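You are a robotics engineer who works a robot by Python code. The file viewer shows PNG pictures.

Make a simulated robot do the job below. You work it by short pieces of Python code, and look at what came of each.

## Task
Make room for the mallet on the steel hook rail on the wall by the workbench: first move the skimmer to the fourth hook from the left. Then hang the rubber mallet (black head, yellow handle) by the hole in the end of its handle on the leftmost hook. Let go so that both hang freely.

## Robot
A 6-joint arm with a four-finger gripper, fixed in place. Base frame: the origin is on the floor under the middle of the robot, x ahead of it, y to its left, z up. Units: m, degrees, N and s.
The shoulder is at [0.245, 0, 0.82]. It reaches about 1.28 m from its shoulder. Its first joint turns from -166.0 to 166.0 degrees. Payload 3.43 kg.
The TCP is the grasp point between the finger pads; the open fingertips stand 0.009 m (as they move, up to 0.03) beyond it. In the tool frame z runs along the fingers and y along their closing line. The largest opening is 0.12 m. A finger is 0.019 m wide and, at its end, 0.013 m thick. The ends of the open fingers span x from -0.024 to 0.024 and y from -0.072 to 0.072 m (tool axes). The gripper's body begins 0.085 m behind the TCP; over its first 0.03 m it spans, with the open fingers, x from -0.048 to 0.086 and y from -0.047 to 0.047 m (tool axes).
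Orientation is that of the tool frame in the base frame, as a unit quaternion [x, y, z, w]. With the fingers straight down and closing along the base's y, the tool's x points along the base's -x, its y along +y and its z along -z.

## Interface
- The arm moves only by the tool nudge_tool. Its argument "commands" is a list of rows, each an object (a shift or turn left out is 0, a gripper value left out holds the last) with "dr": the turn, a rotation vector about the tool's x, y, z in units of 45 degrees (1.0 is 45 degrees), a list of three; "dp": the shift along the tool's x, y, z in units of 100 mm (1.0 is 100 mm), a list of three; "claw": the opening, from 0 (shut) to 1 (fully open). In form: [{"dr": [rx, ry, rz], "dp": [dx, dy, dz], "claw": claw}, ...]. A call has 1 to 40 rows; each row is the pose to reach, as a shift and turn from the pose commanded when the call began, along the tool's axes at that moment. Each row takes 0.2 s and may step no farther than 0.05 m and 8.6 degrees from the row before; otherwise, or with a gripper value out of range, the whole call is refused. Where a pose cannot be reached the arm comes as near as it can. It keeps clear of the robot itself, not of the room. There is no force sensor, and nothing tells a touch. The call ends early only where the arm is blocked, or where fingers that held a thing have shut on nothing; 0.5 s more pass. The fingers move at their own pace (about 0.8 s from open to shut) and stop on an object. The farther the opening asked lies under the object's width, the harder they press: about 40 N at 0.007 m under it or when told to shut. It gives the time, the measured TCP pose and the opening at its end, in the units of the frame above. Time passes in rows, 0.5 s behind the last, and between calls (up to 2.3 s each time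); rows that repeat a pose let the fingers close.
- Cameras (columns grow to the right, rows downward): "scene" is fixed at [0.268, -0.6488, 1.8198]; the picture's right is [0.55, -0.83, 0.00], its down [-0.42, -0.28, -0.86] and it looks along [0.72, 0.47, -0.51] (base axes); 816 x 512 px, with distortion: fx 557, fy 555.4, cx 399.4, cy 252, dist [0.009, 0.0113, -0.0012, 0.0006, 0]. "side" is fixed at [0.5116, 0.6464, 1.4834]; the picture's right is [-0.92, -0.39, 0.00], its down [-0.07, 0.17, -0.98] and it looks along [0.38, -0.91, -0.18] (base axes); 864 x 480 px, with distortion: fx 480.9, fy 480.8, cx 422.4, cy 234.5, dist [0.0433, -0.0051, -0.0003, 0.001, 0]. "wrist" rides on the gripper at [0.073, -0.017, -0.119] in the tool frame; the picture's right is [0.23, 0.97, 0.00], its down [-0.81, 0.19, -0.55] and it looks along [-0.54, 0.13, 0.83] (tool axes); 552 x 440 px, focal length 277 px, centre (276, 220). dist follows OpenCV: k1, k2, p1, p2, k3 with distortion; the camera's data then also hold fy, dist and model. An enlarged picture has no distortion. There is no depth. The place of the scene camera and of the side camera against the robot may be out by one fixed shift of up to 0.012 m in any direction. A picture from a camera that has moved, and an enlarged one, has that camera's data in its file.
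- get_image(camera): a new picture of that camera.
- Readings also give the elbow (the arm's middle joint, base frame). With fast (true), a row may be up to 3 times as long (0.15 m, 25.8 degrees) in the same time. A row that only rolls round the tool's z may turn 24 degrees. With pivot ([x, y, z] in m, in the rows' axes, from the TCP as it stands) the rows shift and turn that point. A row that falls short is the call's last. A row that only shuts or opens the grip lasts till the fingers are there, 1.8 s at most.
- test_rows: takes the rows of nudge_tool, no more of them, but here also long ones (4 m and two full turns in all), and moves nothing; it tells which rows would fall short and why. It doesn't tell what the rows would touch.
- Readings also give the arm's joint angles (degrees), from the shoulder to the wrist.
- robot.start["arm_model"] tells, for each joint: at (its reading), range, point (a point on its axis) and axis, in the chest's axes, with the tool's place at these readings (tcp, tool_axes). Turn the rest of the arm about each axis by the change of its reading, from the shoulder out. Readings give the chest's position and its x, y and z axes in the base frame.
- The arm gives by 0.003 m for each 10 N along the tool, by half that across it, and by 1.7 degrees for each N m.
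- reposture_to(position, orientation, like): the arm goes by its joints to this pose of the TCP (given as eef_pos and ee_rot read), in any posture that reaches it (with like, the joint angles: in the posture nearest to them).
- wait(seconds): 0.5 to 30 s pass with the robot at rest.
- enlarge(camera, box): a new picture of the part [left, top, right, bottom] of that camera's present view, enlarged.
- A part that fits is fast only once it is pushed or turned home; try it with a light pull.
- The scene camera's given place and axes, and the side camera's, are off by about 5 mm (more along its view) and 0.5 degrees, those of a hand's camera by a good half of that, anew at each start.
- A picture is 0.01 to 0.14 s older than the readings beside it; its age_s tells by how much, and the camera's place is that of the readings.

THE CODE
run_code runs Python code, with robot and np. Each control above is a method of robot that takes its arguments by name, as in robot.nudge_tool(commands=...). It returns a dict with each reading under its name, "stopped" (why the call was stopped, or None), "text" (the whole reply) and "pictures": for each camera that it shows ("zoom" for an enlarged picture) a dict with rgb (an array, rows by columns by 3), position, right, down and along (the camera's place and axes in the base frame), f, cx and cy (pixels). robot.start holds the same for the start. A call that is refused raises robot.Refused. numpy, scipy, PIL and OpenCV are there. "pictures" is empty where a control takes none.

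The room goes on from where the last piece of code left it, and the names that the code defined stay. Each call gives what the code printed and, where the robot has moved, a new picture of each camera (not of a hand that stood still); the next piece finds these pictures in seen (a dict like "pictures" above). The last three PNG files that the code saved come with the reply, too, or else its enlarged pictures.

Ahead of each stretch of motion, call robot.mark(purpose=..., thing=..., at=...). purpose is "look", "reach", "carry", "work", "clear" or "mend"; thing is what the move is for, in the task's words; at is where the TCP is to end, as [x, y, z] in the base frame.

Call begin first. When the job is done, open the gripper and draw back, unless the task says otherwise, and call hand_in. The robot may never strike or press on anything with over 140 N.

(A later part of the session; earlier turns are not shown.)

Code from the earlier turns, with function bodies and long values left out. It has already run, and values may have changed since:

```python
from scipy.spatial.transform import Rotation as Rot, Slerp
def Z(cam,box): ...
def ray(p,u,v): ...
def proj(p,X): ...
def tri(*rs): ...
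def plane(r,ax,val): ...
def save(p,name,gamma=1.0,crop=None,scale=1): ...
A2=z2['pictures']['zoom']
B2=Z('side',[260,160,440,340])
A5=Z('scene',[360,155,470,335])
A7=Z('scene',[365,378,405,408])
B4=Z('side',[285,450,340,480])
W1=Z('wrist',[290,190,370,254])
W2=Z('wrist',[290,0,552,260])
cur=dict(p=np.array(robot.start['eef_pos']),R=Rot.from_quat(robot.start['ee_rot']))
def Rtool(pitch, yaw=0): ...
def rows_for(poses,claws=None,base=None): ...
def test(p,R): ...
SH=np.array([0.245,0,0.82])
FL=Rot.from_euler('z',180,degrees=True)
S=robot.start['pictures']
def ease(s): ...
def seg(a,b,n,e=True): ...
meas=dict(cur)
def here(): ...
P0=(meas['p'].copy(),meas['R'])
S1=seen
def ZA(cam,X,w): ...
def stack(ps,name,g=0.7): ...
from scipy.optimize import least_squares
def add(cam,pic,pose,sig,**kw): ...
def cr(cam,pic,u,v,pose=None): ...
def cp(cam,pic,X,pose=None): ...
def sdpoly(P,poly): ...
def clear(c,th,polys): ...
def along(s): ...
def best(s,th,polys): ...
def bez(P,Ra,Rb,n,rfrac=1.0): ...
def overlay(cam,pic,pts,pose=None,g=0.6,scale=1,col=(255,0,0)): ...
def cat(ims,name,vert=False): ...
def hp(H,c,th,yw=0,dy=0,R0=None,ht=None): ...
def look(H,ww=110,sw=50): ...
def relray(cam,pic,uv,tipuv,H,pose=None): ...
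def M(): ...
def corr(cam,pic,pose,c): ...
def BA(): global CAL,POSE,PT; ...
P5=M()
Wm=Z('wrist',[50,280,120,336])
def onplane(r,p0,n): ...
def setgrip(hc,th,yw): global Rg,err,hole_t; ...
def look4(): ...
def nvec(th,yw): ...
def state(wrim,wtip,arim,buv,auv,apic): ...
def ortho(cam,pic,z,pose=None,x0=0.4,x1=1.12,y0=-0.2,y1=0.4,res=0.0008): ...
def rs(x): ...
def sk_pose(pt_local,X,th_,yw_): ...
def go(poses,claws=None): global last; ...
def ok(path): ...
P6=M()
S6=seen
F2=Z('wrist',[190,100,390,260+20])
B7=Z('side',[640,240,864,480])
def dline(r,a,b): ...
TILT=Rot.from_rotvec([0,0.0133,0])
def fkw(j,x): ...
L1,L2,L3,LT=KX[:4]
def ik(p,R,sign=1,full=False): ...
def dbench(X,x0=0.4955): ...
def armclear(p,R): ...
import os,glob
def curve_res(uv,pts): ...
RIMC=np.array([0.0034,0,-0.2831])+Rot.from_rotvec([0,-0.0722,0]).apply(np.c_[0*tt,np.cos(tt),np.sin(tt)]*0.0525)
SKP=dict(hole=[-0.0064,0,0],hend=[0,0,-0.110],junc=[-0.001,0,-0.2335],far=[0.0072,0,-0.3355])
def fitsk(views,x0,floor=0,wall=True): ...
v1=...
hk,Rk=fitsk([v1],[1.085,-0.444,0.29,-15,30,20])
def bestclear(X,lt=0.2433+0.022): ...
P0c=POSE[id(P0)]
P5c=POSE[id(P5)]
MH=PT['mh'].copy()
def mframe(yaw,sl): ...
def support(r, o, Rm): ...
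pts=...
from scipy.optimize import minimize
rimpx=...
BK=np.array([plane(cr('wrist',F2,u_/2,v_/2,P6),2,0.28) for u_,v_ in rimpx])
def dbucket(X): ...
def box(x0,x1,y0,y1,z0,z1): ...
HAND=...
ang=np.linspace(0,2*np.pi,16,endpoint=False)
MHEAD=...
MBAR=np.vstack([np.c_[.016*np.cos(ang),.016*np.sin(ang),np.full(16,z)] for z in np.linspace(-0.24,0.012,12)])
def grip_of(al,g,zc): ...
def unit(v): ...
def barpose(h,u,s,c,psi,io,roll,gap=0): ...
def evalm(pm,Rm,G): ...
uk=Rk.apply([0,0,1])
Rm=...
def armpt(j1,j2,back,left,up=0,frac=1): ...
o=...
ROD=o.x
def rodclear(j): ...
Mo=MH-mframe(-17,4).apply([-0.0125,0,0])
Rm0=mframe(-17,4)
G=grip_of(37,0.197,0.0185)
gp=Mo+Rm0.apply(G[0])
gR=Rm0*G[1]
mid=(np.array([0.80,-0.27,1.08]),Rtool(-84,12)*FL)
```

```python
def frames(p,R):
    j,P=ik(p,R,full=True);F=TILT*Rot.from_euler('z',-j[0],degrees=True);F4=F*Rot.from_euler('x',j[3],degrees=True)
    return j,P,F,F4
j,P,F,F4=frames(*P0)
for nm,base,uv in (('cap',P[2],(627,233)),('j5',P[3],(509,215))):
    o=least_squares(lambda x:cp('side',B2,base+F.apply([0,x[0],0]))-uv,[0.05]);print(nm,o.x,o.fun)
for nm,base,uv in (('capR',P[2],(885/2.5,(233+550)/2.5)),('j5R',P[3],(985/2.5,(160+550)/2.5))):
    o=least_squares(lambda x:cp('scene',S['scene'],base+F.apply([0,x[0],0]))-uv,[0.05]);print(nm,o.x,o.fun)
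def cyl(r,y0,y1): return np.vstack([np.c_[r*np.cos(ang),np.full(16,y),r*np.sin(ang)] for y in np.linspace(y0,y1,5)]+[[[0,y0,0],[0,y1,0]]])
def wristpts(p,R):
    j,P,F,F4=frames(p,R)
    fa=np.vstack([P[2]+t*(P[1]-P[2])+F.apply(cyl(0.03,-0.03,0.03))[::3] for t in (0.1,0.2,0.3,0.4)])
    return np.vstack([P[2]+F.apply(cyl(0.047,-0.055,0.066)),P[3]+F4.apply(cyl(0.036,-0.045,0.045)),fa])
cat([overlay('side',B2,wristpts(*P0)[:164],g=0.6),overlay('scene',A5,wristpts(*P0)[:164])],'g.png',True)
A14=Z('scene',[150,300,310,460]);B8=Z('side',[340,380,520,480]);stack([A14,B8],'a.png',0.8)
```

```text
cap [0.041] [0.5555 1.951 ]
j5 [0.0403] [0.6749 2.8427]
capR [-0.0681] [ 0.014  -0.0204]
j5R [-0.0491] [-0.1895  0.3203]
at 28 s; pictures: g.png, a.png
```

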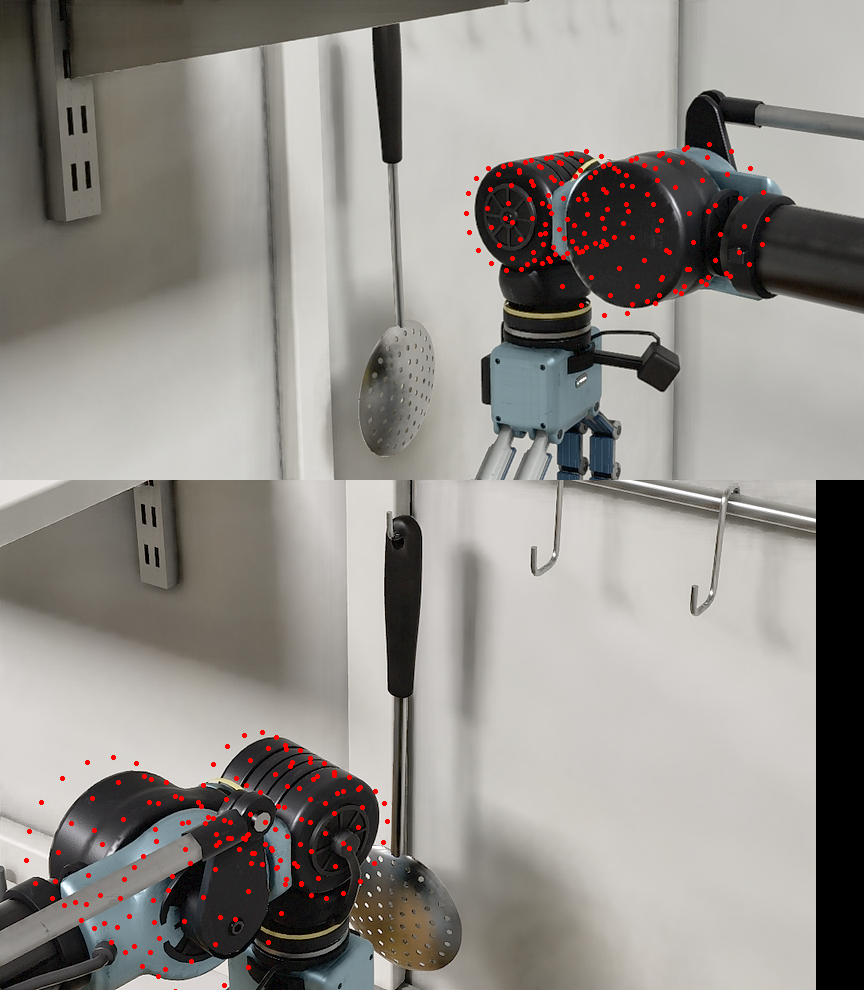

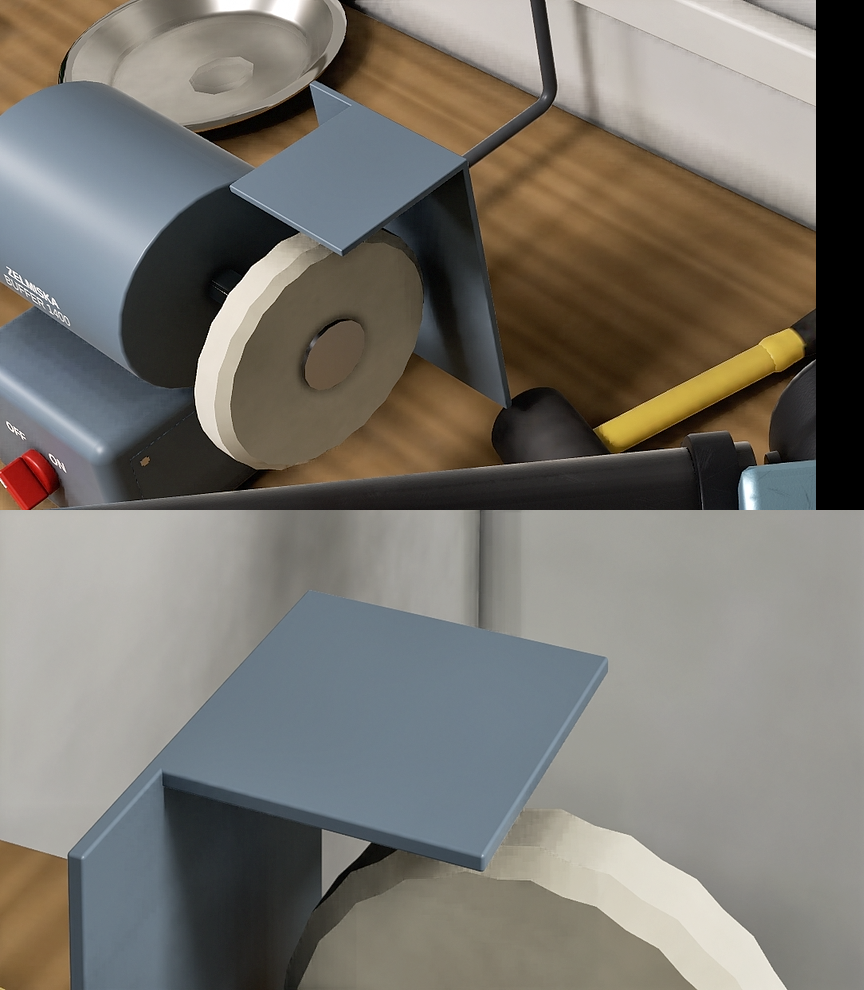

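```python
def wristpts(p,R):
    j,P,F,F4=frames(p,R)
    fa=np.vstack([P[2]+t*(P[1]-P[2])+F.apply(cyl(0.03,-0.03,0.03))[::3] for t in (0.1,0.2,0.3,0.4)])
    return np.vstack([P[2]+F.apply(cyl(0.044,-0.068,0.044)),P[3]+F4.apply(cyl(0.035,-0.05,0.042)),fa])
def dbox(X,lo,hi): return np.linalg.norm(np.maximum(np.maximum(np.array(lo)-X,X-np.array(hi)),0),axis=1).min()
HAND=np.vstack([box(-.024,.024,-.025,.025,-0.01,.03),box(-.026,.026,-.04,.04,-.09,-0.0),box(-.028,.028,-.047,.047,-.15,-.09),box(-.048,-.028,-.025,.025,-.14,-.1),box(.06,.105,-.04,.005,-.15,-.105)]+[np.c_[.036*np.cos(ang),.036*np.sin(ang),np.full(16,z)] for z in (-.15,-.18,-.21)])
def dguard(p,R,extra=None):
    X=np.vstack([wristpts(p,R),p+R.apply(HAND)]+([] if extra is None else [extra]))
    return round(1000*min(dbox(X,[.695,.064,.925],[.792,.2,1.131]),dbox(X,[.61,.085,.95],[.77,.5,1.11])),1)
def mgrasp(al,rho,g,zc,Mo,Rm0):
    G=grip_of(al,g,zc);Rr=Rm0*Rot.from_euler('z',rho,degrees=True)
    return Mo+Rr.apply(G[0]),Rr*G[1]
for al,rho in ((25,0),(25,6),(25,8),(28,8)):
    q=mgrasp(al,rho,0.2,0.018,Mo,Rm0);print(al,rho,dguard(*q),q[0],(q[0]+q[1].apply([0.024,-0.031,0.029]))[2])
gp,gR=mgrasp(25,7,0.2,0.018,Mo,Rm0)
preM=(gp-gR.apply([0,0,0.075])+[0,-0.01,0],gR)
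mid=(np.array([0.82,-0.31,1.06]),Rtool(-84,12)*FL)
path=seg(here(),mid,7)
path2=bez([mid[0],mid[0]+[-0.01,0.1,0.01],preM[0]+[-0.01,-0.06,0.07],preM[0]],mid[1],gR,24,0.9)
for q in path2[::2]: print(q[0],ik(*q),dguard(*q))
robot.mark(purpose='mend',thing='rubber mallet',at=gp.tolist())
go(path)
P7=M()
```

```text
25 0 0.0 [0.8653 0.0065 0.8928] 0.8571329410752284
25 6 7.4 [0.8647 0.0049 0.8927] 0.854010360604307
25 8 9.8 [0.8646 0.0043 0.8926] 0.8530243385150048
28 8 5.5 [0.8638 0.0046 0.8923] 0.8520922965785604
[ 0.8194 -0.304   1.0605] [ 30.    8.4  90.    4.1  84.6 134.6  71.2] 282.9
[ 0.8182 -0.2866  1.0615] [ 28.3   6.7  90.1   3.   83.4 127.2  70.3] 273.2
[ 0.8172 -0.2622  1.0613] [ 25.8   4.6  90.4   1.6  81.8 117.5  68.9] 241.8
[ 0.8169 -0.2321  1.0592] [ 22.7   2.2  91.1   0.3  79.8 106.   67.2] 190.0
[ 0.8177 -0.1977  1.0542] [19.1 -0.2 92.  -0.9 77.4 93.3 65.3] 142.1
[ 0.8195 -0.1611  1.0462] [15.4 -2.4 93.3 -1.7 74.9 79.7 63.2] 107.8
[ 0.8222 -0.1247  1.0353] [11.7 -4.2 95.  -2.  72.5 65.5 61.1] 75.0
[ 0.8253 -0.0908  1.0218] [ 8.4 -5.3 97.  -1.7 70.4 51.  59.1] 52.5
[ 0.8286 -0.0615  1.0068] [ 5.8 -5.8 99.2 -0.8 68.8 36.7 57.3] 44.3
[ 0.8317 -0.0379  0.9916] [  4.   -5.9 101.5   0.5  67.7  23.3  55.9] 44.4
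[ 0.8341 -0.0205  0.9776] [  2.5  -5.5 103.5   1.1  67.2  16.1  54.8] 31.0
[ 0.8359 -0.0091  0.9663] [  1.1  -4.9 105.    0.5  67.2  17.6  54.1] 19.6
stopped None pos [ 0.8203 -0.3081  1.0598] err mm [ 0.3  1.9 -0.2] rot err [ 0.074   0.0125 -0.2665] w 0.0954 [30.5, 8.8, 0.0, 89.9, 4.4, 84.9, 137.5]
at 30 s; pictures: scene, wrist, side
```

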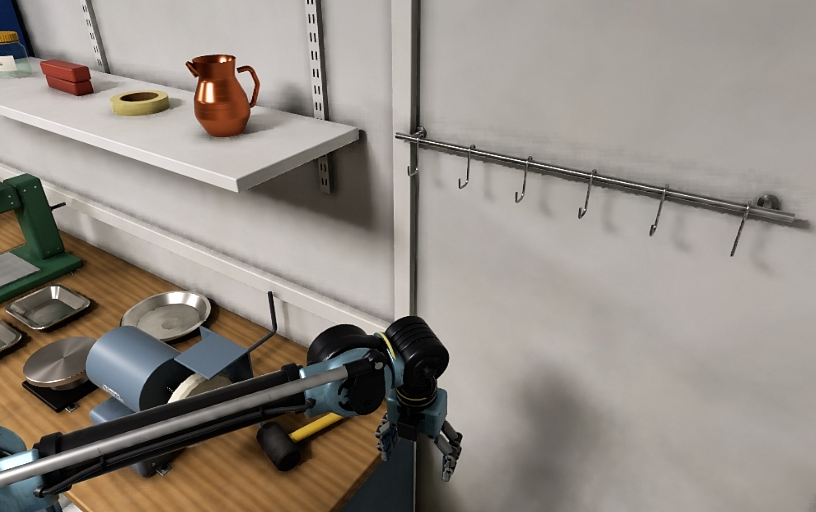

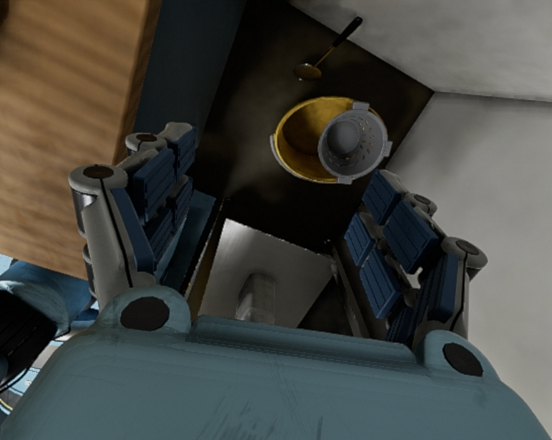

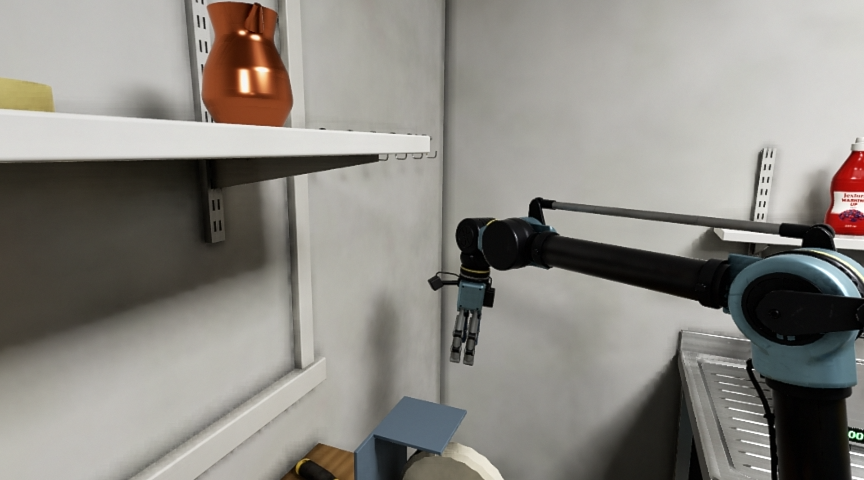

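```python
S7=seen
for uv in ((2,255),(84,279),(148,2),(115,160)): print(plane(cr('wrist',S7['wrist'],*uv,P7),2,0.85))
F3=Z('wrist',[275,5,380,89]);F4=Z('wrist',[255,75,405,195])
overlay('wrist',F3,[hk+Rk.apply(v) for v in SKP.values()]+list((hk+Rk.apply(RIMC))[::60]),P7,g=0.5,scale=2).save('f1.png')
overlay('wrist',F4,BK,P7,g=0.6,scale=2).save('f2.png')
```

```text
[ 0.5008 -0.026   0.85  ]
[ 0.5024 -0.1375  0.85  ]
[ 0.8793 -0.1469  0.85  ]
[ 0.7083 -0.1465  0.85  ]
at 30 s; pictures: f1.png, f2.png
```

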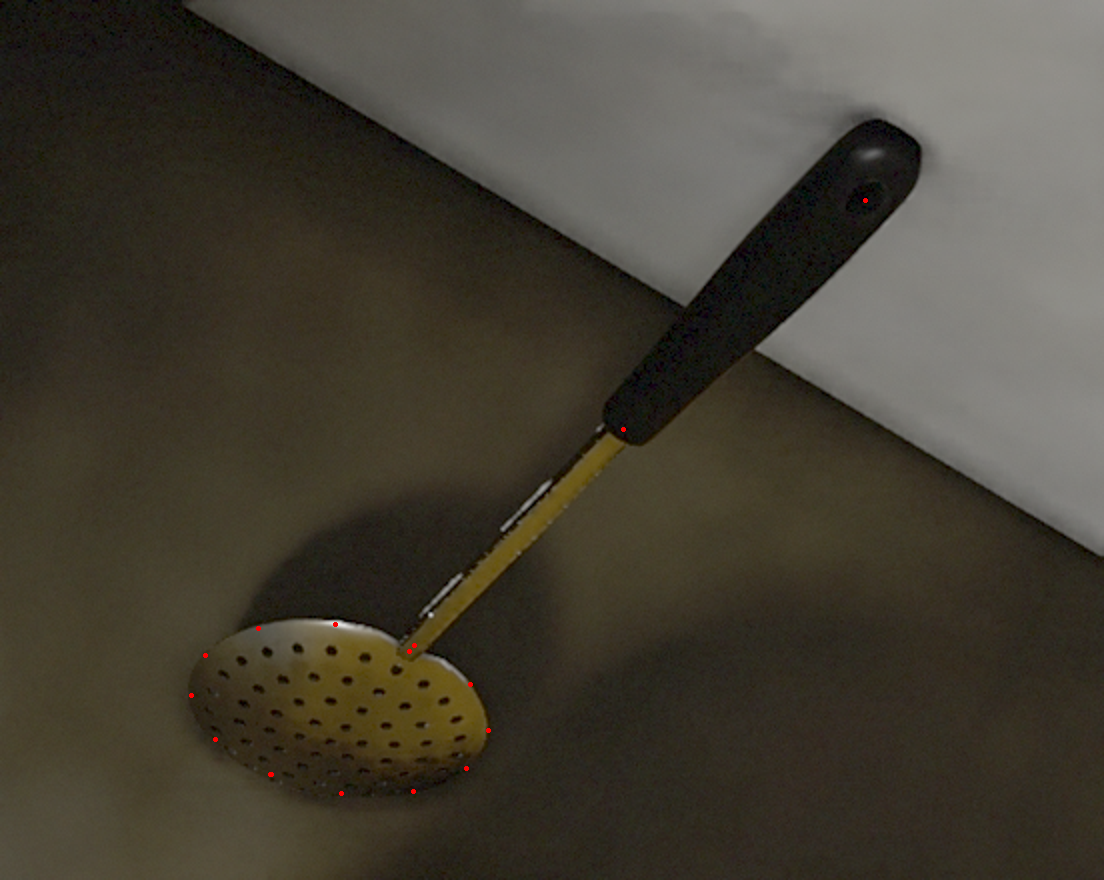

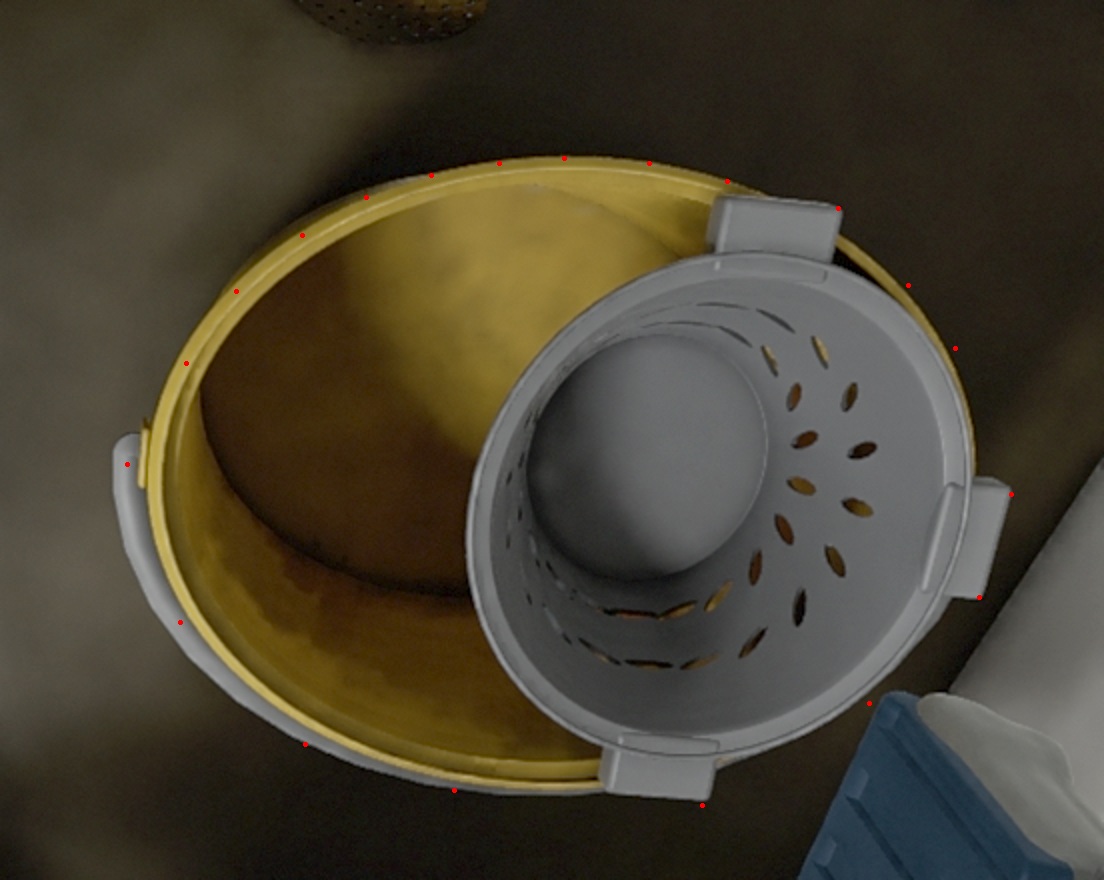

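```python
def dbench(X):
    X=np.atleast_2d(X);return np.linalg.norm(np.c_[np.maximum(0.499-X[:,0],0),np.maximum(-0.15-X[:,1],0),np.maximum(X[:,2]-0.85,0)],axis=1).min()
BK=np.array([plane(cr('wrist',F2,u_/2,v_/2,P6),2,0.267) for u_,v_ in rimpx])
gp,gR=mgrasp(23,8,0.2,0.017,Mo,Rm0);print(dguard(gp,gR),(gp+gR.apply([0.024,-0.031,0.029]))[2])
preM=(gp-gR.apply([0,0,0.065])+[0,-0.01,0],gR)
path2=bez([cur['p'],cur['p']+[-0.01,0.1,0.01],preM[0]+[-0.01,-0.06,0.07],preM[0]],cur['R'],gR,24,0.92)
print(min(dguard(*q) for q in path2))
go(path2,np.linspace(0.8,0.37,24))
P8=M()
W11=Z('wrist',[170,20,450,244]);W12=Z('wrist',[210,230,330,326])
pts=[Mo+Rm0.apply([0,0,-d]) for d in (0,0.05,0.1,0.15,0.2,0.245)]+[MH]
cat([overlay('wrist',W11,pts,P8),overlay('wrist',W12,pts,P8)],'w.png')
```

```text
14.6 0.8527377183418798
21.3
Traceback (most recent call last):
  File "code48", line 9, in <module>
    go(path2,np.linspace(0.8,0.37,24))
    ~~^^^^^^^^^^^^^^^^^^^^^^^^^^^^^^^^
  File "code34", line 5, in go
    r=robot.nudge_tool(commands=rows_for(poses,claws));last=r
Refused: row 11 steps farther than a row can; nothing moved
at 30 s; pictures: scene, wrist, side
```

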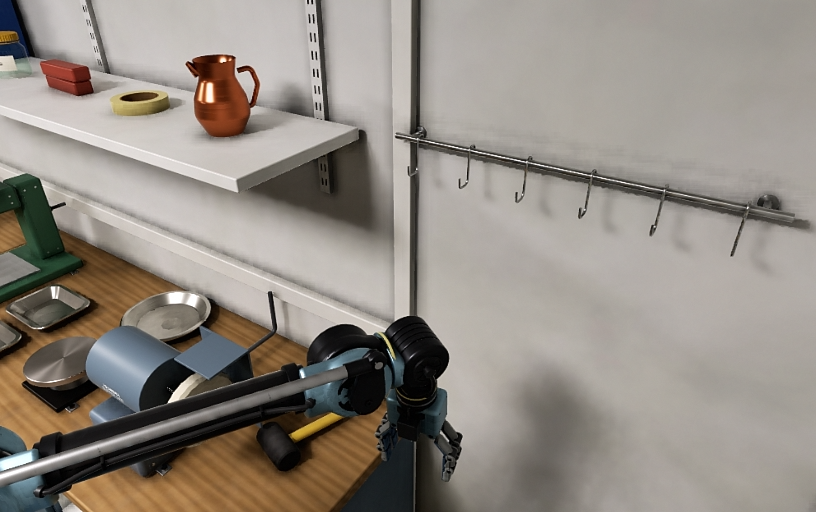

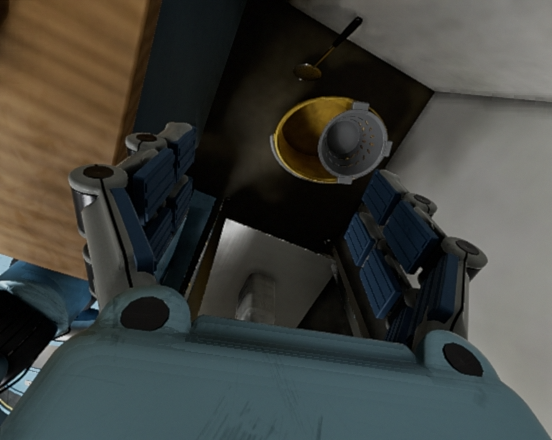

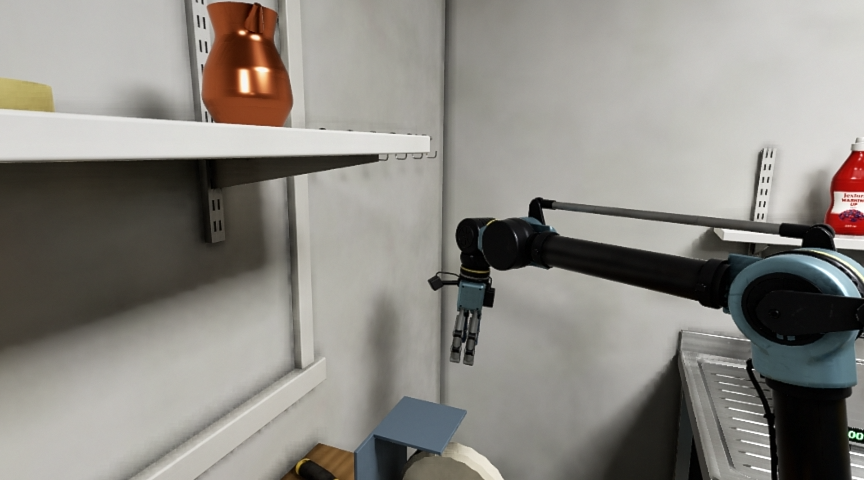

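```python
def maxstep(path):
    q=[here()]+list(path)
    return max(np.linalg.norm(a[0]-b[0]) for a,b in zip(q,q[1:])),max(np.degrees((a[1].inv()*b[1]).magnitude()) for a,b in zip(q,q[1:]))
path2=bez([cur['p'],cur['p']+[-0.01,0.1,0.01],preM[0]+[-0.01,-0.06,0.07],preM[0]],cur['R'],gR,25,0.97)
print(maxstep(path2),min(dguard(*q) for q in path2))
go(path2,np.linspace(0.8,0.37,25))
P8=M()
W11=Z('wrist',[170,20,450,244]);W12=Z('wrist',[210,230,330,326])
pts=[Mo+Rm0.apply([0,0,-d]) for d in (0,0.05,0.1,0.15,0.2,0.245)]+[MH]
cat([overlay('wrist',W11,pts,P8),overlay('wrist',W12,pts,P8)],'w.png')
```

```text
(np.float64(0.018436412325413366), np.float64(8.01147902779842)) 21.3
stopped None pos [ 0.8429 -0.006   0.9534] err mm [0.1306 1.6044 0.5971] rot err [0.1801 0.2993 0.1042] w 0.0437 [1.6, -3.0, 0.0, 106.6, 2.5, 69.1, 16.9]
at 35 s; pictures: scene, wrist, side, w.png
```

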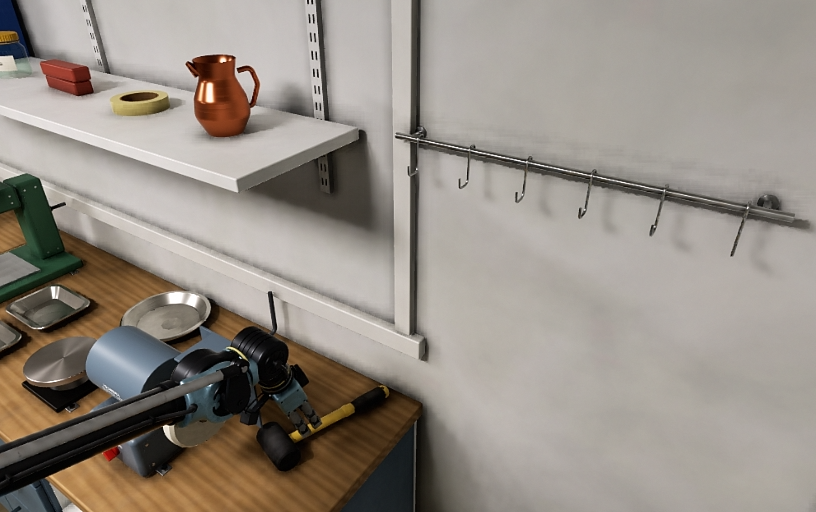

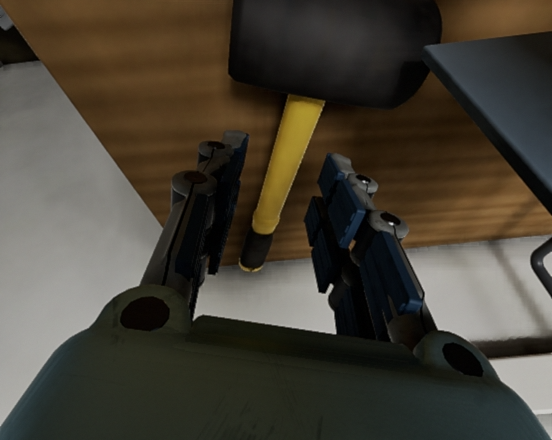

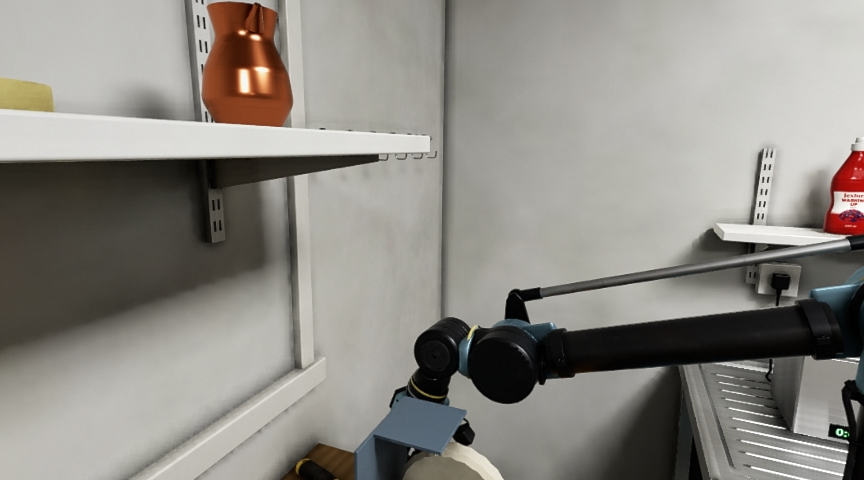

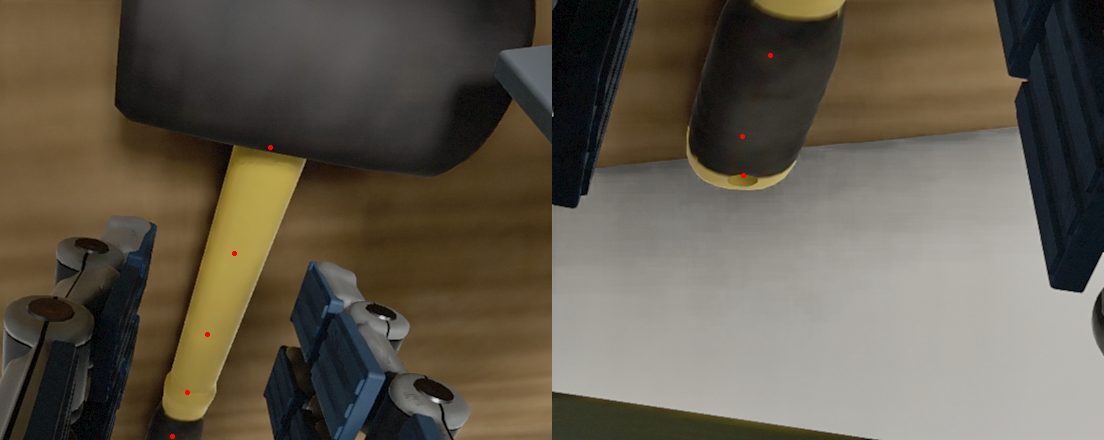

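```python
for uv in ((204,250),(263,258)): print(support(cr('wrist',W11,*uv,P8),MH,Rm0))
for uv in ((687-552,145),(797-552,160)): print(support(cr('wrist',W12,*uv,P8),MH,Rm0))
print('guard corner',tri(cr('wrist',W11,501,50,P8),cr('scene',A2,93,246)))
e0=meas['p']-cur['p']
q=(gp-e0,gR)
path=bez([cur['p'],q[0]-gR.apply([0,0,0.04]),q[0]],gR,gR,7)
go(path+[q]*2,[0.37]*7+[0.2,0.0])
P9=M()
W13=Z('wrist',[210,240,310,320]);A15=Z('scene',[240,370,430,490])
cat([overlay('wrist',W13,pts,P9),overlay('scene',A15,[MH])],'w.png')
```

```text
(array([-0.227,  0.974]), np.float64(-14.6), np.float64(-197.6))
(array([-0.357,  0.934]), np.float64(6.3), np.float64(-203.3))
(array([-0.206,  0.978]), np.float64(-17.8), np.float64(13.8))
(array([-0.394,  0.919]), np.float64(12.4), np.float64(-1.0))
guard corner (array([0.788, 0.061, 0.921]), [0.0006609046425565367, 0.000660904642556735])
stopped None pos [0.8648 0.0034 0.8928] err mm [-0.5495  0.8445  1.4721] rot err [-0.0065 -0.0209  0.1809] w 0.0239 [0.3, 2.3, 0.0, 115.1, 1.7, 68.8, 18.2]
at 38 s; pictures: scene, wrist, side, w.png
```

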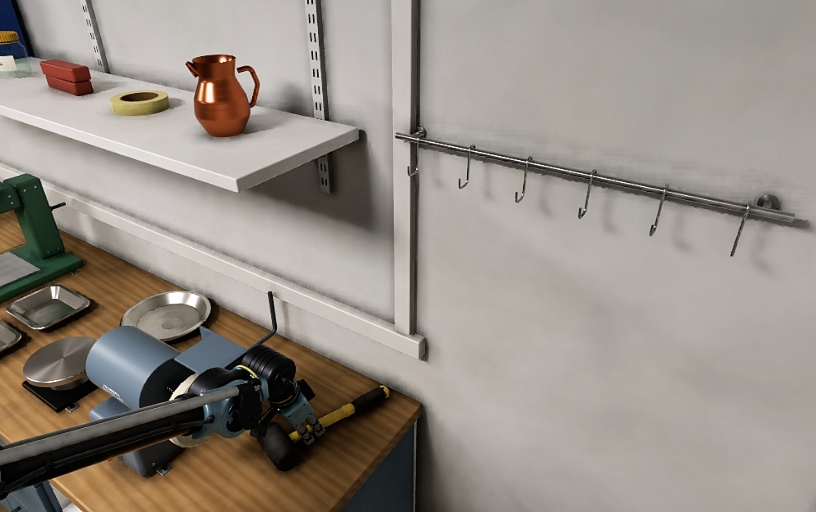

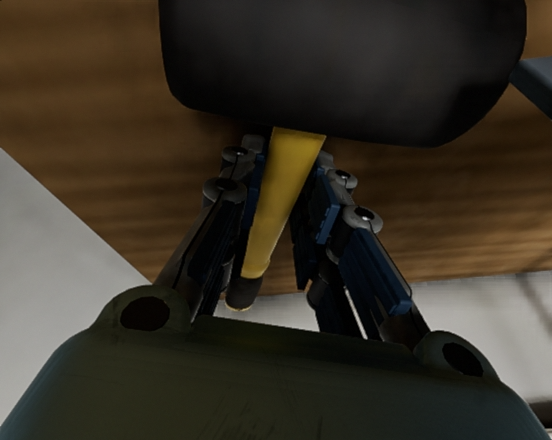

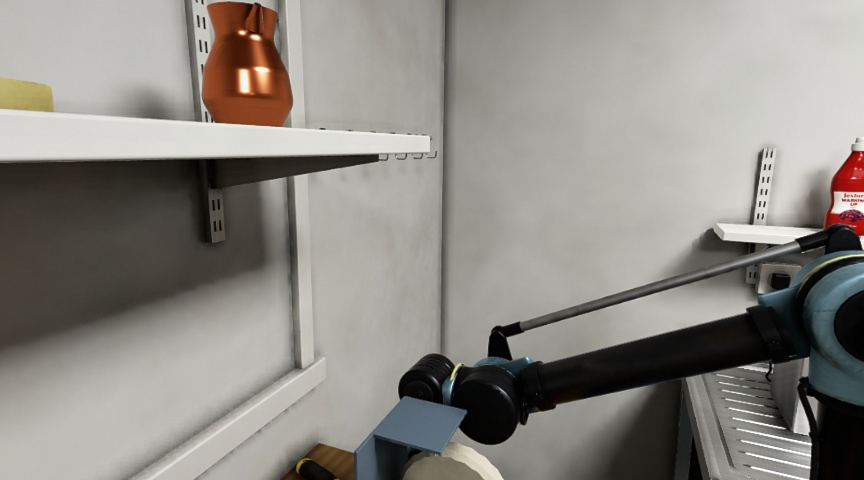

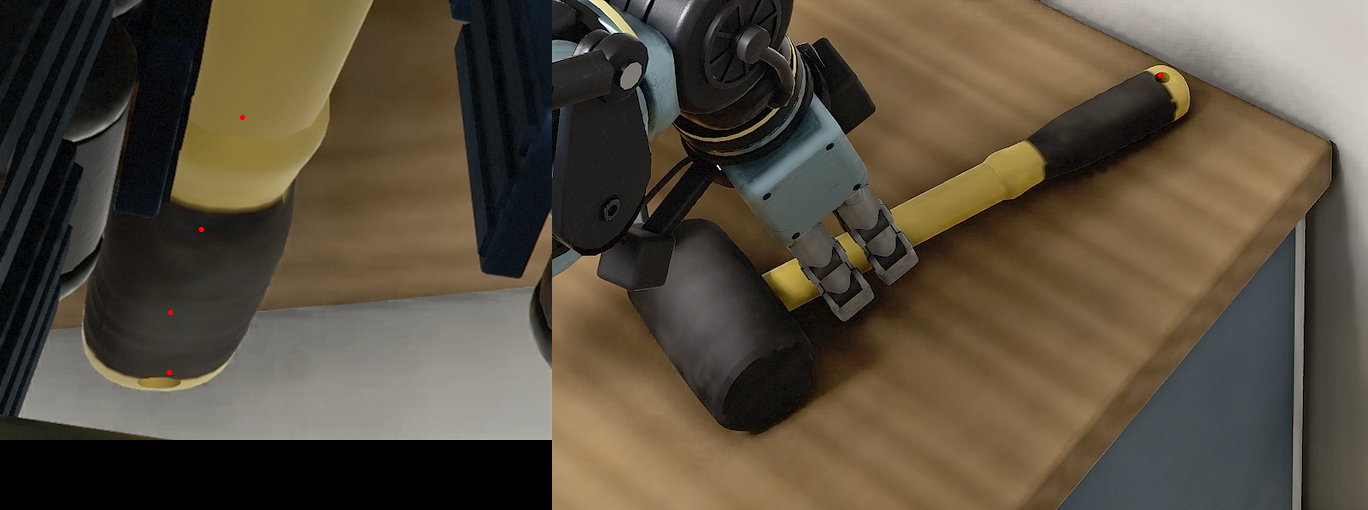

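```python
def spline(keys,n):
    from scipy.interpolate import PchipInterpolator
    from scipy.spatial.transform import RotationSpline
    d=[0]+[max(np.linalg.norm(np.array(a[0])-b[0])/0.035,np.degrees((a[1].inv()*b[1]).magnitude())/7,0.3)**0.85 for a,b in zip(keys,keys[1:])]
    t=np.cumsum(d);t/=t[-1];f=PchipInterpolator(t,np.array([k[0] for k in keys]))
    qs=np.array([k[1].as_quat() for k in keys])
    for i in range(1,len(qs)):
        if qs[i]@qs[i-1]<0: qs[i]*=-1
    g=PchipInterpolator(t,qs)
    out=[]
    for i in range(1,n+1):
        s=i/n;s=min(1,0.5*s+0.5*ease(s));out.append((f(s),Rot.from_quat(g(s))))
    return out
p=cur['p']
path=spline([here(),(p+[0,-0.003,0.007],gR),(p+[-0.003,-0.025,0.014],gR),(p+[-0.015,-0.065,0.04],Rot.from_euler('z',8,degrees=True)*gR)],8)
print([dguard(*q) for q in path])
robot.mark(purpose='mend',thing='skimmer',at=[1.01,-0.576,0.32])
go(path)
P10=M()
W14=Z('wrist',[210,240,310,320]);A16=Z('scene',[260,370,450,490])
cat([overlay('wrist',W13,[],P9),overlay('wrist',W14,[],P9)],'w.png');save(A16,'a.png',0.6)
```

```text
[np.float64(16.6), np.float64(20.0), np.float64(29.9), np.float64(41.6), np.float64(53.9), np.float64(65.7), np.float64(75.3), np.float64(82.2)]
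stopped None pos [ 0.8499 -0.06    0.9317] err mm [-0.4495  2.4445  0.3721] rot err [ 0.1935 -0.0695 -0.273 ] w 0.0239 [9.0, -0.5, 0.0, 109.7, 8.2, 70.1, 0.7]
at 40 s; pictures: scene, wrist, side, w.png, a.png
```

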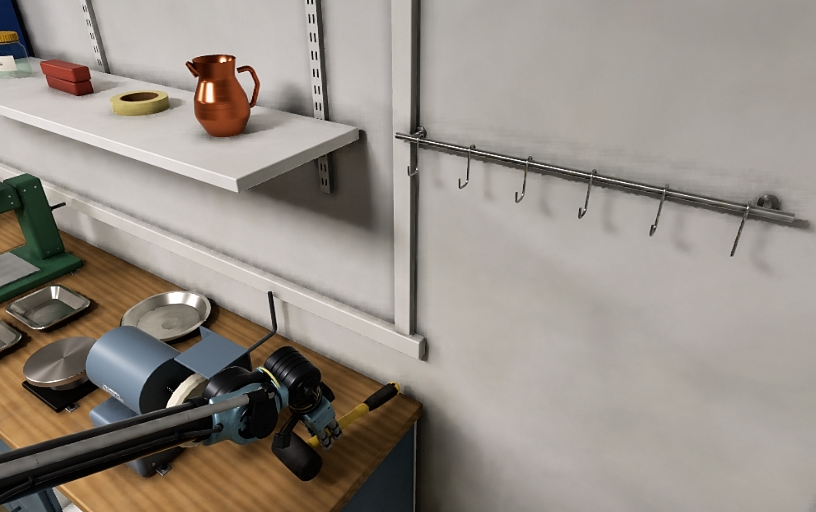

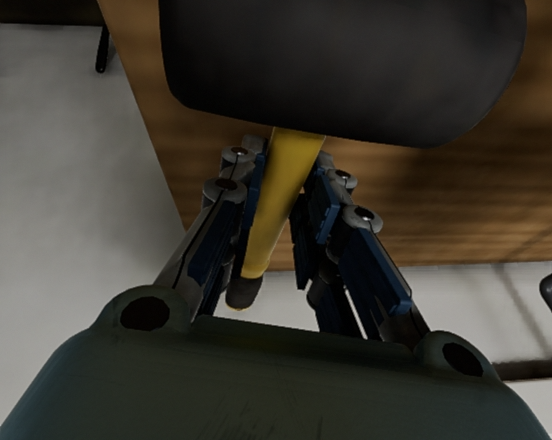

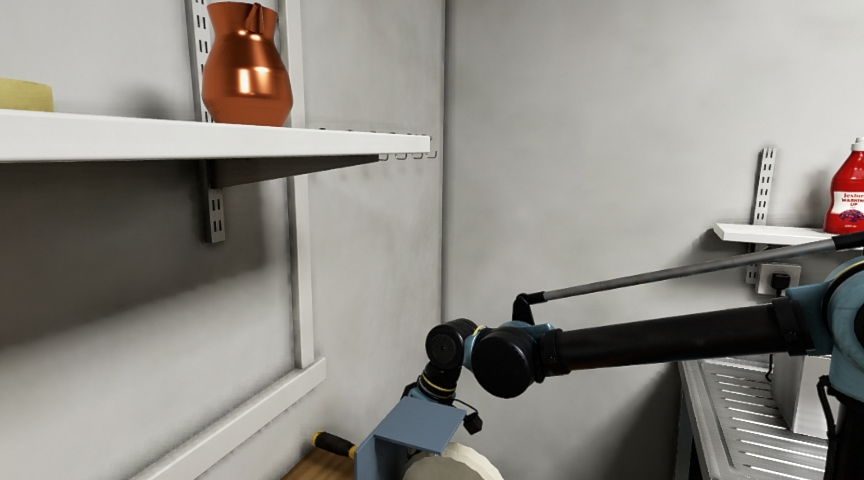

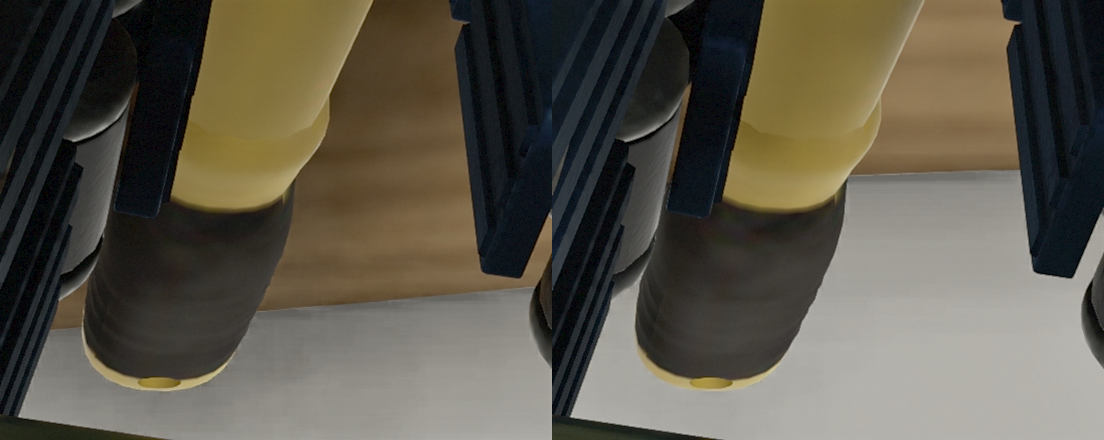

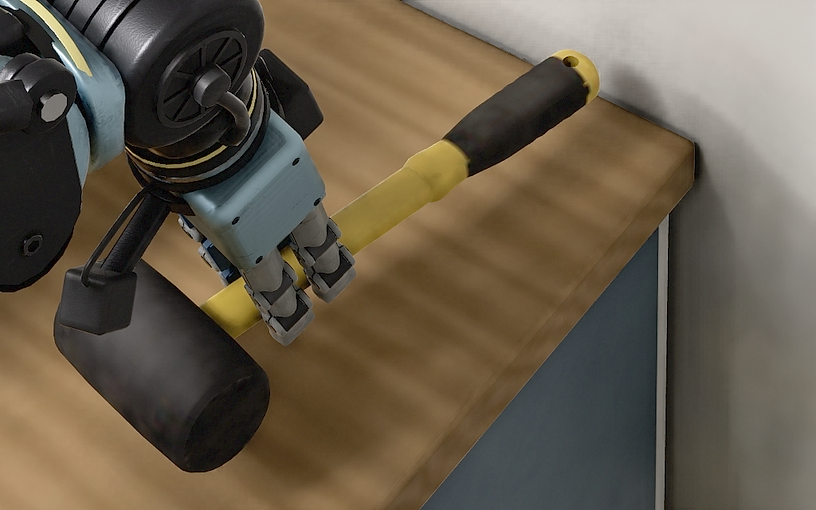

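```python
GM=(Rm0.inv().apply(P9[0]-Mo),Rm0.inv()*P9[1])
v2=('wrist',F3,P7,dict(hole=np.array((866,198))/2,hend=np.array((627,425))/2,junc=np.array((408,654))/2),np.array([(189,692),(210,648),(262,623),(335,619),(470,683),(489,728),(468,768),(213,734)])/2,1)
hk,Rk=fitsk([v1,v2],[1.085,-0.444,0.29,-15,30,20]);uk=Rk.apply([0,0,1]);B0=hk-0.3355*uk;print(B0)
def plan_bar(h,u,s_,c,x0,gap=0.0,psi_fix=None):
    def f(x):
        pm,Rm,m=barpose(h,u,s_,c,*x,gap=gap);p,R,j,c1,wl,bk=evalm(pm,Rm,GM)
        return abs(m)+3*max(0,47-c1)+10*max(0,j[1]-81.5)+3*max(0,12-wl)+max(0,25-bk)+max(0,abs(j[5])-166)+max(0,j[2]-164)+0.02*np.abs(x-np.array(x0)).sum()
    x0=np.array(x0,float)
    o=minimize(f,x0,method='Nelder-Mead',options=dict(maxfev=500,initial_simplex=np.vstack([x0,x0+np.diag([4,3,8])])))
    pm,Rm,m=barpose(h,u,s_,c,*o.x,gap=gap);e=evalm(pm,Rm,GM);print(o.x,round(m,1),e[0],e[2],np.round(e[3:]));return o.x
def tiltpose(tx,ty):
    t=np.hypot(tx,ty);u=np.r_[np.sin(np.radians(t))*np.array([tx,ty])/t,np.cos(np.radians(t))]
    return np.array([B0[0],B0[1],B0[2]*t/34.5])+0.3355*u,u
x=plan_bar(hk,uk,0.243,0.022,[78,40,-60],0.005)
for t_,x0 in (((27,-6),[85,42,-55]),((20,-3.5),[92,43,-50]),((13,1),[105,45,-45]),((8.2,4.1),[118,48,-40])):
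    plan_bar(*tiltpose(*t_),0.243,0.022,x0)
```

```text
[  1.091   -0.4443   0.2813 -14.7316  34.5797  23.0397] sd [0.0006 0.0004 0.0018 0.1613 0.1506 0.4524] 
res [ 0.2 -0.4 -0.3 -0.  -1.2 -2.7  1.3 -0.1 -0.5 -0.7 -0.4 -0.2  0.8 -1.1
 -0.2  0.5 -0.6  0.5  0.5 -2.  -1.  -0.2 -0.8 -1.5 -0.5 -0.4  0.1  0.6
 -0.1  1.1] 
top [ 1.0994 -0.4465  0.2939] foot [ 0.9147 -0.4077 -0.0002]
[ 0.9068 -0.3959  0.005 ]
[ 78.4273  40.4842 -59.9126] -23.7 [ 1.0189 -0.576   0.3188] [  41.2   81.9  152.8   24.    47.8 -158.1   76.6] [47. 18. 38.]
[ 87.5023  31.3691 -43.5999] -7.4 [ 1.0209 -0.5781  0.3168] [  41.1   81.5  144.5   19.6   62.5 -150.3   80.2] [47. 12. 50.]
[ 94.1083  33.2425 -39.9686] 0.0 [ 1.014  -0.5613  0.3363] [  40.3   78.4  144.8   17.7   64.7 -154.    78.6] [48. 12. 53.]
[ 99.9729  25.3691 -47.4536] -0.7 [ 1.0025 -0.551   0.3247] [  43.8   81.5  144.6   32.3   71.7 -166.    80.2] [60. 19. 40.]
[133.8755  66.7497 -18.4512] -4.6 [ 1.0015 -0.4132  0.4141] [  28.    66.1  162.8   -3.9   45.2 -168.2   62.6] [76. 14. 90.]
at 40 s; pictures: none, as the robot has not moved
```

```python
def tool_of(pm,Rm): return (pm+Rm.apply(GM[0]),Rm*GM[1])
def mal_of(p,R):
    Rm=R*GM[1].inv();return p-Rm.apply(GM[0]),Rm
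def dseg(X,a,b):
    d=b-a;t=np.clip((X-a)@d/(d@d),0,1);return np.linalg.norm(X-a-t[:,None]*d,axis=1).min()
def report(path,step=2,sk=None):
    for p,R in path[::-1][::step][::-1]:
        pm,Rm=mal_of(p,R);Xm=np.vstack([pm+Rm.apply(MHEAD),pm+Rm.apply(MBAR)]);Xh=np.vstack([p+R.apply(HAND),wristpts(p,R)]);X=np.vstack([Xm,Xh])
        j,c1,c2=armclear(p,R);h_,u_=sk or (hk,uk)
        print(p,j,'arm %d %d rod %d bench %d wall %d bucket %d sk %d %d guard %d'%(c1*1000,c2*1000,rodclear(j),dbench(X)*1000,(1.097-X[:,0].max())*1000,dbucket(X).min()*1000,1000*dseg(Xm,h_+0.015*u_,h_-0.3*u_),1000*dseg(Xh,h_+0.015*u_,h_-0.3*u_),dguard(p,R,Xm)))
def RM(*a): return Rot.from_euler('ZYZ',[a[0],90+a[1],a[2]],degrees=True)*GM[1]
pm,Rm,m=barpose(hk,uk,0.243,0.022,78,41,-57,gap=0.005);K0=tool_of(pm,Rm)
preB=(K0[0]-0.07*Rm.apply([0,0,1])+[-0.004,0,0.012],K0[1])
path=spline([here(),(np.array([0.84,-0.30,0.95]),RM(18,8,-2)),(np.array([0.86,-0.52,0.83]),RM(48,20,-22)),(np.array([0.94,-0.63,0.57]),RM(72,36,-48)),preB],30)
report(path);print(maxstep(path));ok(path)
```

```text
[ 0.8468 -0.103   0.9391] [ 14.1   0.4 108.5  11.   72.3  -9.1  55.4] arm 242 318 rod 319 bench 39 wall 31 bucket 648 sk 678 732 guard 103
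[ 0.8435 -0.1544  0.9454] [ 20.    2.4 107.4  13.7  75.4 -20.5  57.3] arm 241 326 rod 306 bench 42 wall 35 bucket 638 sk 668 718 guard 163
[ 0.8411 -0.214   0.949 ] [ 26.    5.6 106.4  15.4  79.2 -33.1  60.1] arm 238 336 rod 289 bench 51 wall 39 bucket 629 sk 654 702 guard 218
[ 0.8401 -0.2792  0.95  ] [ 31.5  10.1 105.3  15.8  83.2 -46.3  63.5] arm 234 354 rod 270 bench 73 wall 45 bucket 624 sk 638 686 guard 256
[ 0.8412 -0.3502  0.942 ] [ 36.   15.6 104.6  14.2  86.  -60.1  67.1] arm 228 373 rod 252 bench 102 wall 55 bucket 615 sk 612 666 guard 291
[ 0.8466 -0.427   0.9067] [ 39.   21.3 106.7   9.3  84.5 -75.   69.1] arm 221 368 rod 236 bench 144 wall 68 bucket 563 sk 554 626 guard 319
[ 0.8553 -0.4953  0.8553] [ 41.1  26.3 111.4   5.   79.4 -89.5  69.3] arm 214 347 rod 223 bench 193 wall 82 bucket 488 sk 481 578 guard 341
[ 0.867  -0.5433  0.8   ] [  42.8   30.9  117.4    4.    73.4 -102.5   68.6] arm 207 323 rod 212 bench 229 wall 92 bucket 414 sk 412 528 guard 363
[ 0.888  -0.5855  0.729 ] [  44.1   37.3  125.1    5.4   66.1 -116.7   67.9] arm 195 294 rod 197 bench 254 wall 95 bucket 326 sk 329 465 guard 388
[ 0.9133 -0.6166  0.6512] [  45.2   45.3  132.7    9.1   59.5 -130.7   68.1] arm 176 270 rod 177 bench 234 wall 91 bucket 235 sk 242 399 guard 413
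[ 0.9372 -0.6298  0.5788] [  45.4   53.2  138.8   13.1   55.1 -141.2   69.1] arm 151 251 rod 152 bench 224 wall 81 bucket 161 sk 168 337 guard 431
[ 0.9574 -0.6299  0.5164] [  45.    60.1  143.1   16.1   52.6 -147.6   70.4] arm 125 235 rod 125 bench 225 wall 68 bucket 116 sk 109 282 guard 446
[ 0.9757 -0.6293  0.4611] [  44.6   66.5  145.9   18.8   51.  -152.6   72.4] arm 100 223 rod 96 bench 232 wall 56 bucket 95 sk 68 236 guard 466
[ 0.9913 -0.628   0.4146] [  44.2   72.   147.3   20.8   50.  -155.9   74.5] arm 80 211 rod 67 bench 237 wall 43 bucket 85 sk 42 203 guard 487
[ 1.0037 -0.6262  0.3785] [  43.8   76.4  147.8   22.1   49.4 -157.6   76.4] arm 66 201 rod 43 bench 240 wall 33 bucket 70 sk 29 180 guard 505
(np.float64(0.04437100203284344), np.float64(7.485839041229892))
every row is in reach
at 40 s; pictures: scene, wrist, side
```

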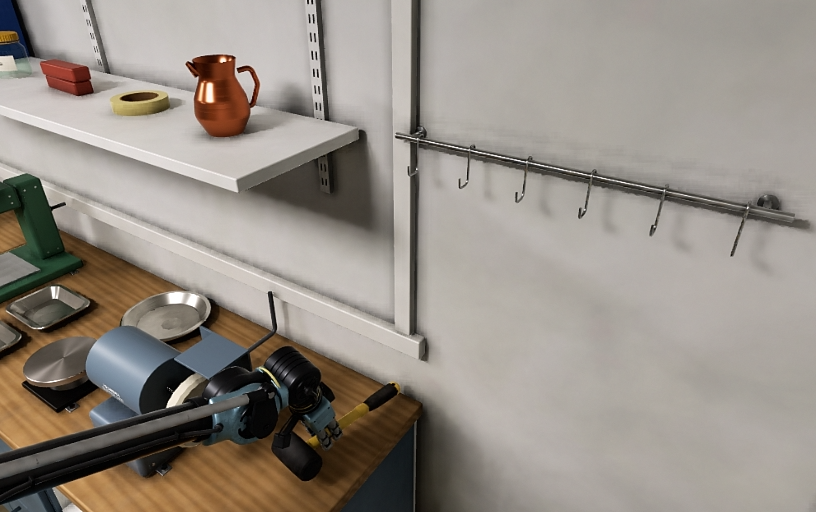

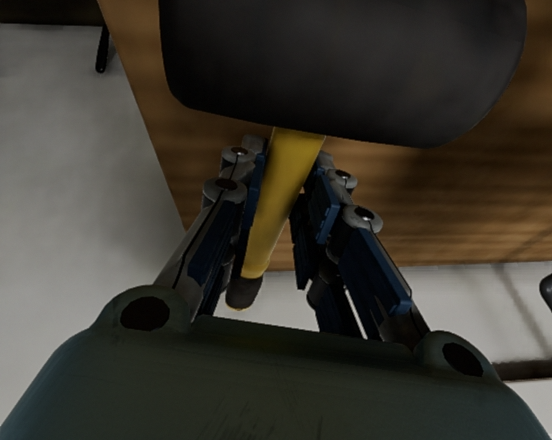

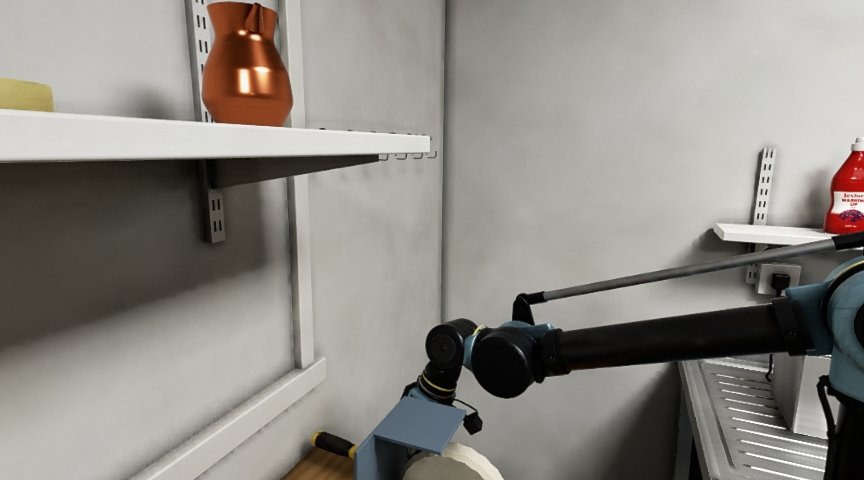

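```python
path=spline([here(),(np.array([0.84,-0.30,0.95]),RM(18,8,-2)),(np.array([0.86,-0.52,0.83]),RM(48,20,-22)),(np.array([0.94,-0.635,0.57]),RM(72,36,-48)),(preB[0]+[0,-0.008,0.005],preB[1])],34)
go(path)
P11=M()
F5=Z('wrist',[210,240,310,320]);F6=Z('wrist',[170,130,420,330])
skp_=[hk+Rk.apply(v) for v in SKP.values()]+list((hk+Rk.apply(RIMC))[::60])
cat([overlay('wrist',W14,[],P9),overlay('wrist',F5,skp_,P11)],'w.png');overlay('wrist',F6,skp_,P11,g=0.5,scale=2).save('f1.png')
```

```text
stopped None pos [ 1.0049 -0.6304  0.3833] err mm [ 1.235   3.8469 -0.1504] rot err [ 0.4229  0.3395 -0.2759] w 0.0239 [44.0, 76.0, 0.0, 147.0, 22.0, 49.9, -157.3]
at 47 s; pictures: scene, wrist, side, w.png, f1.png
```

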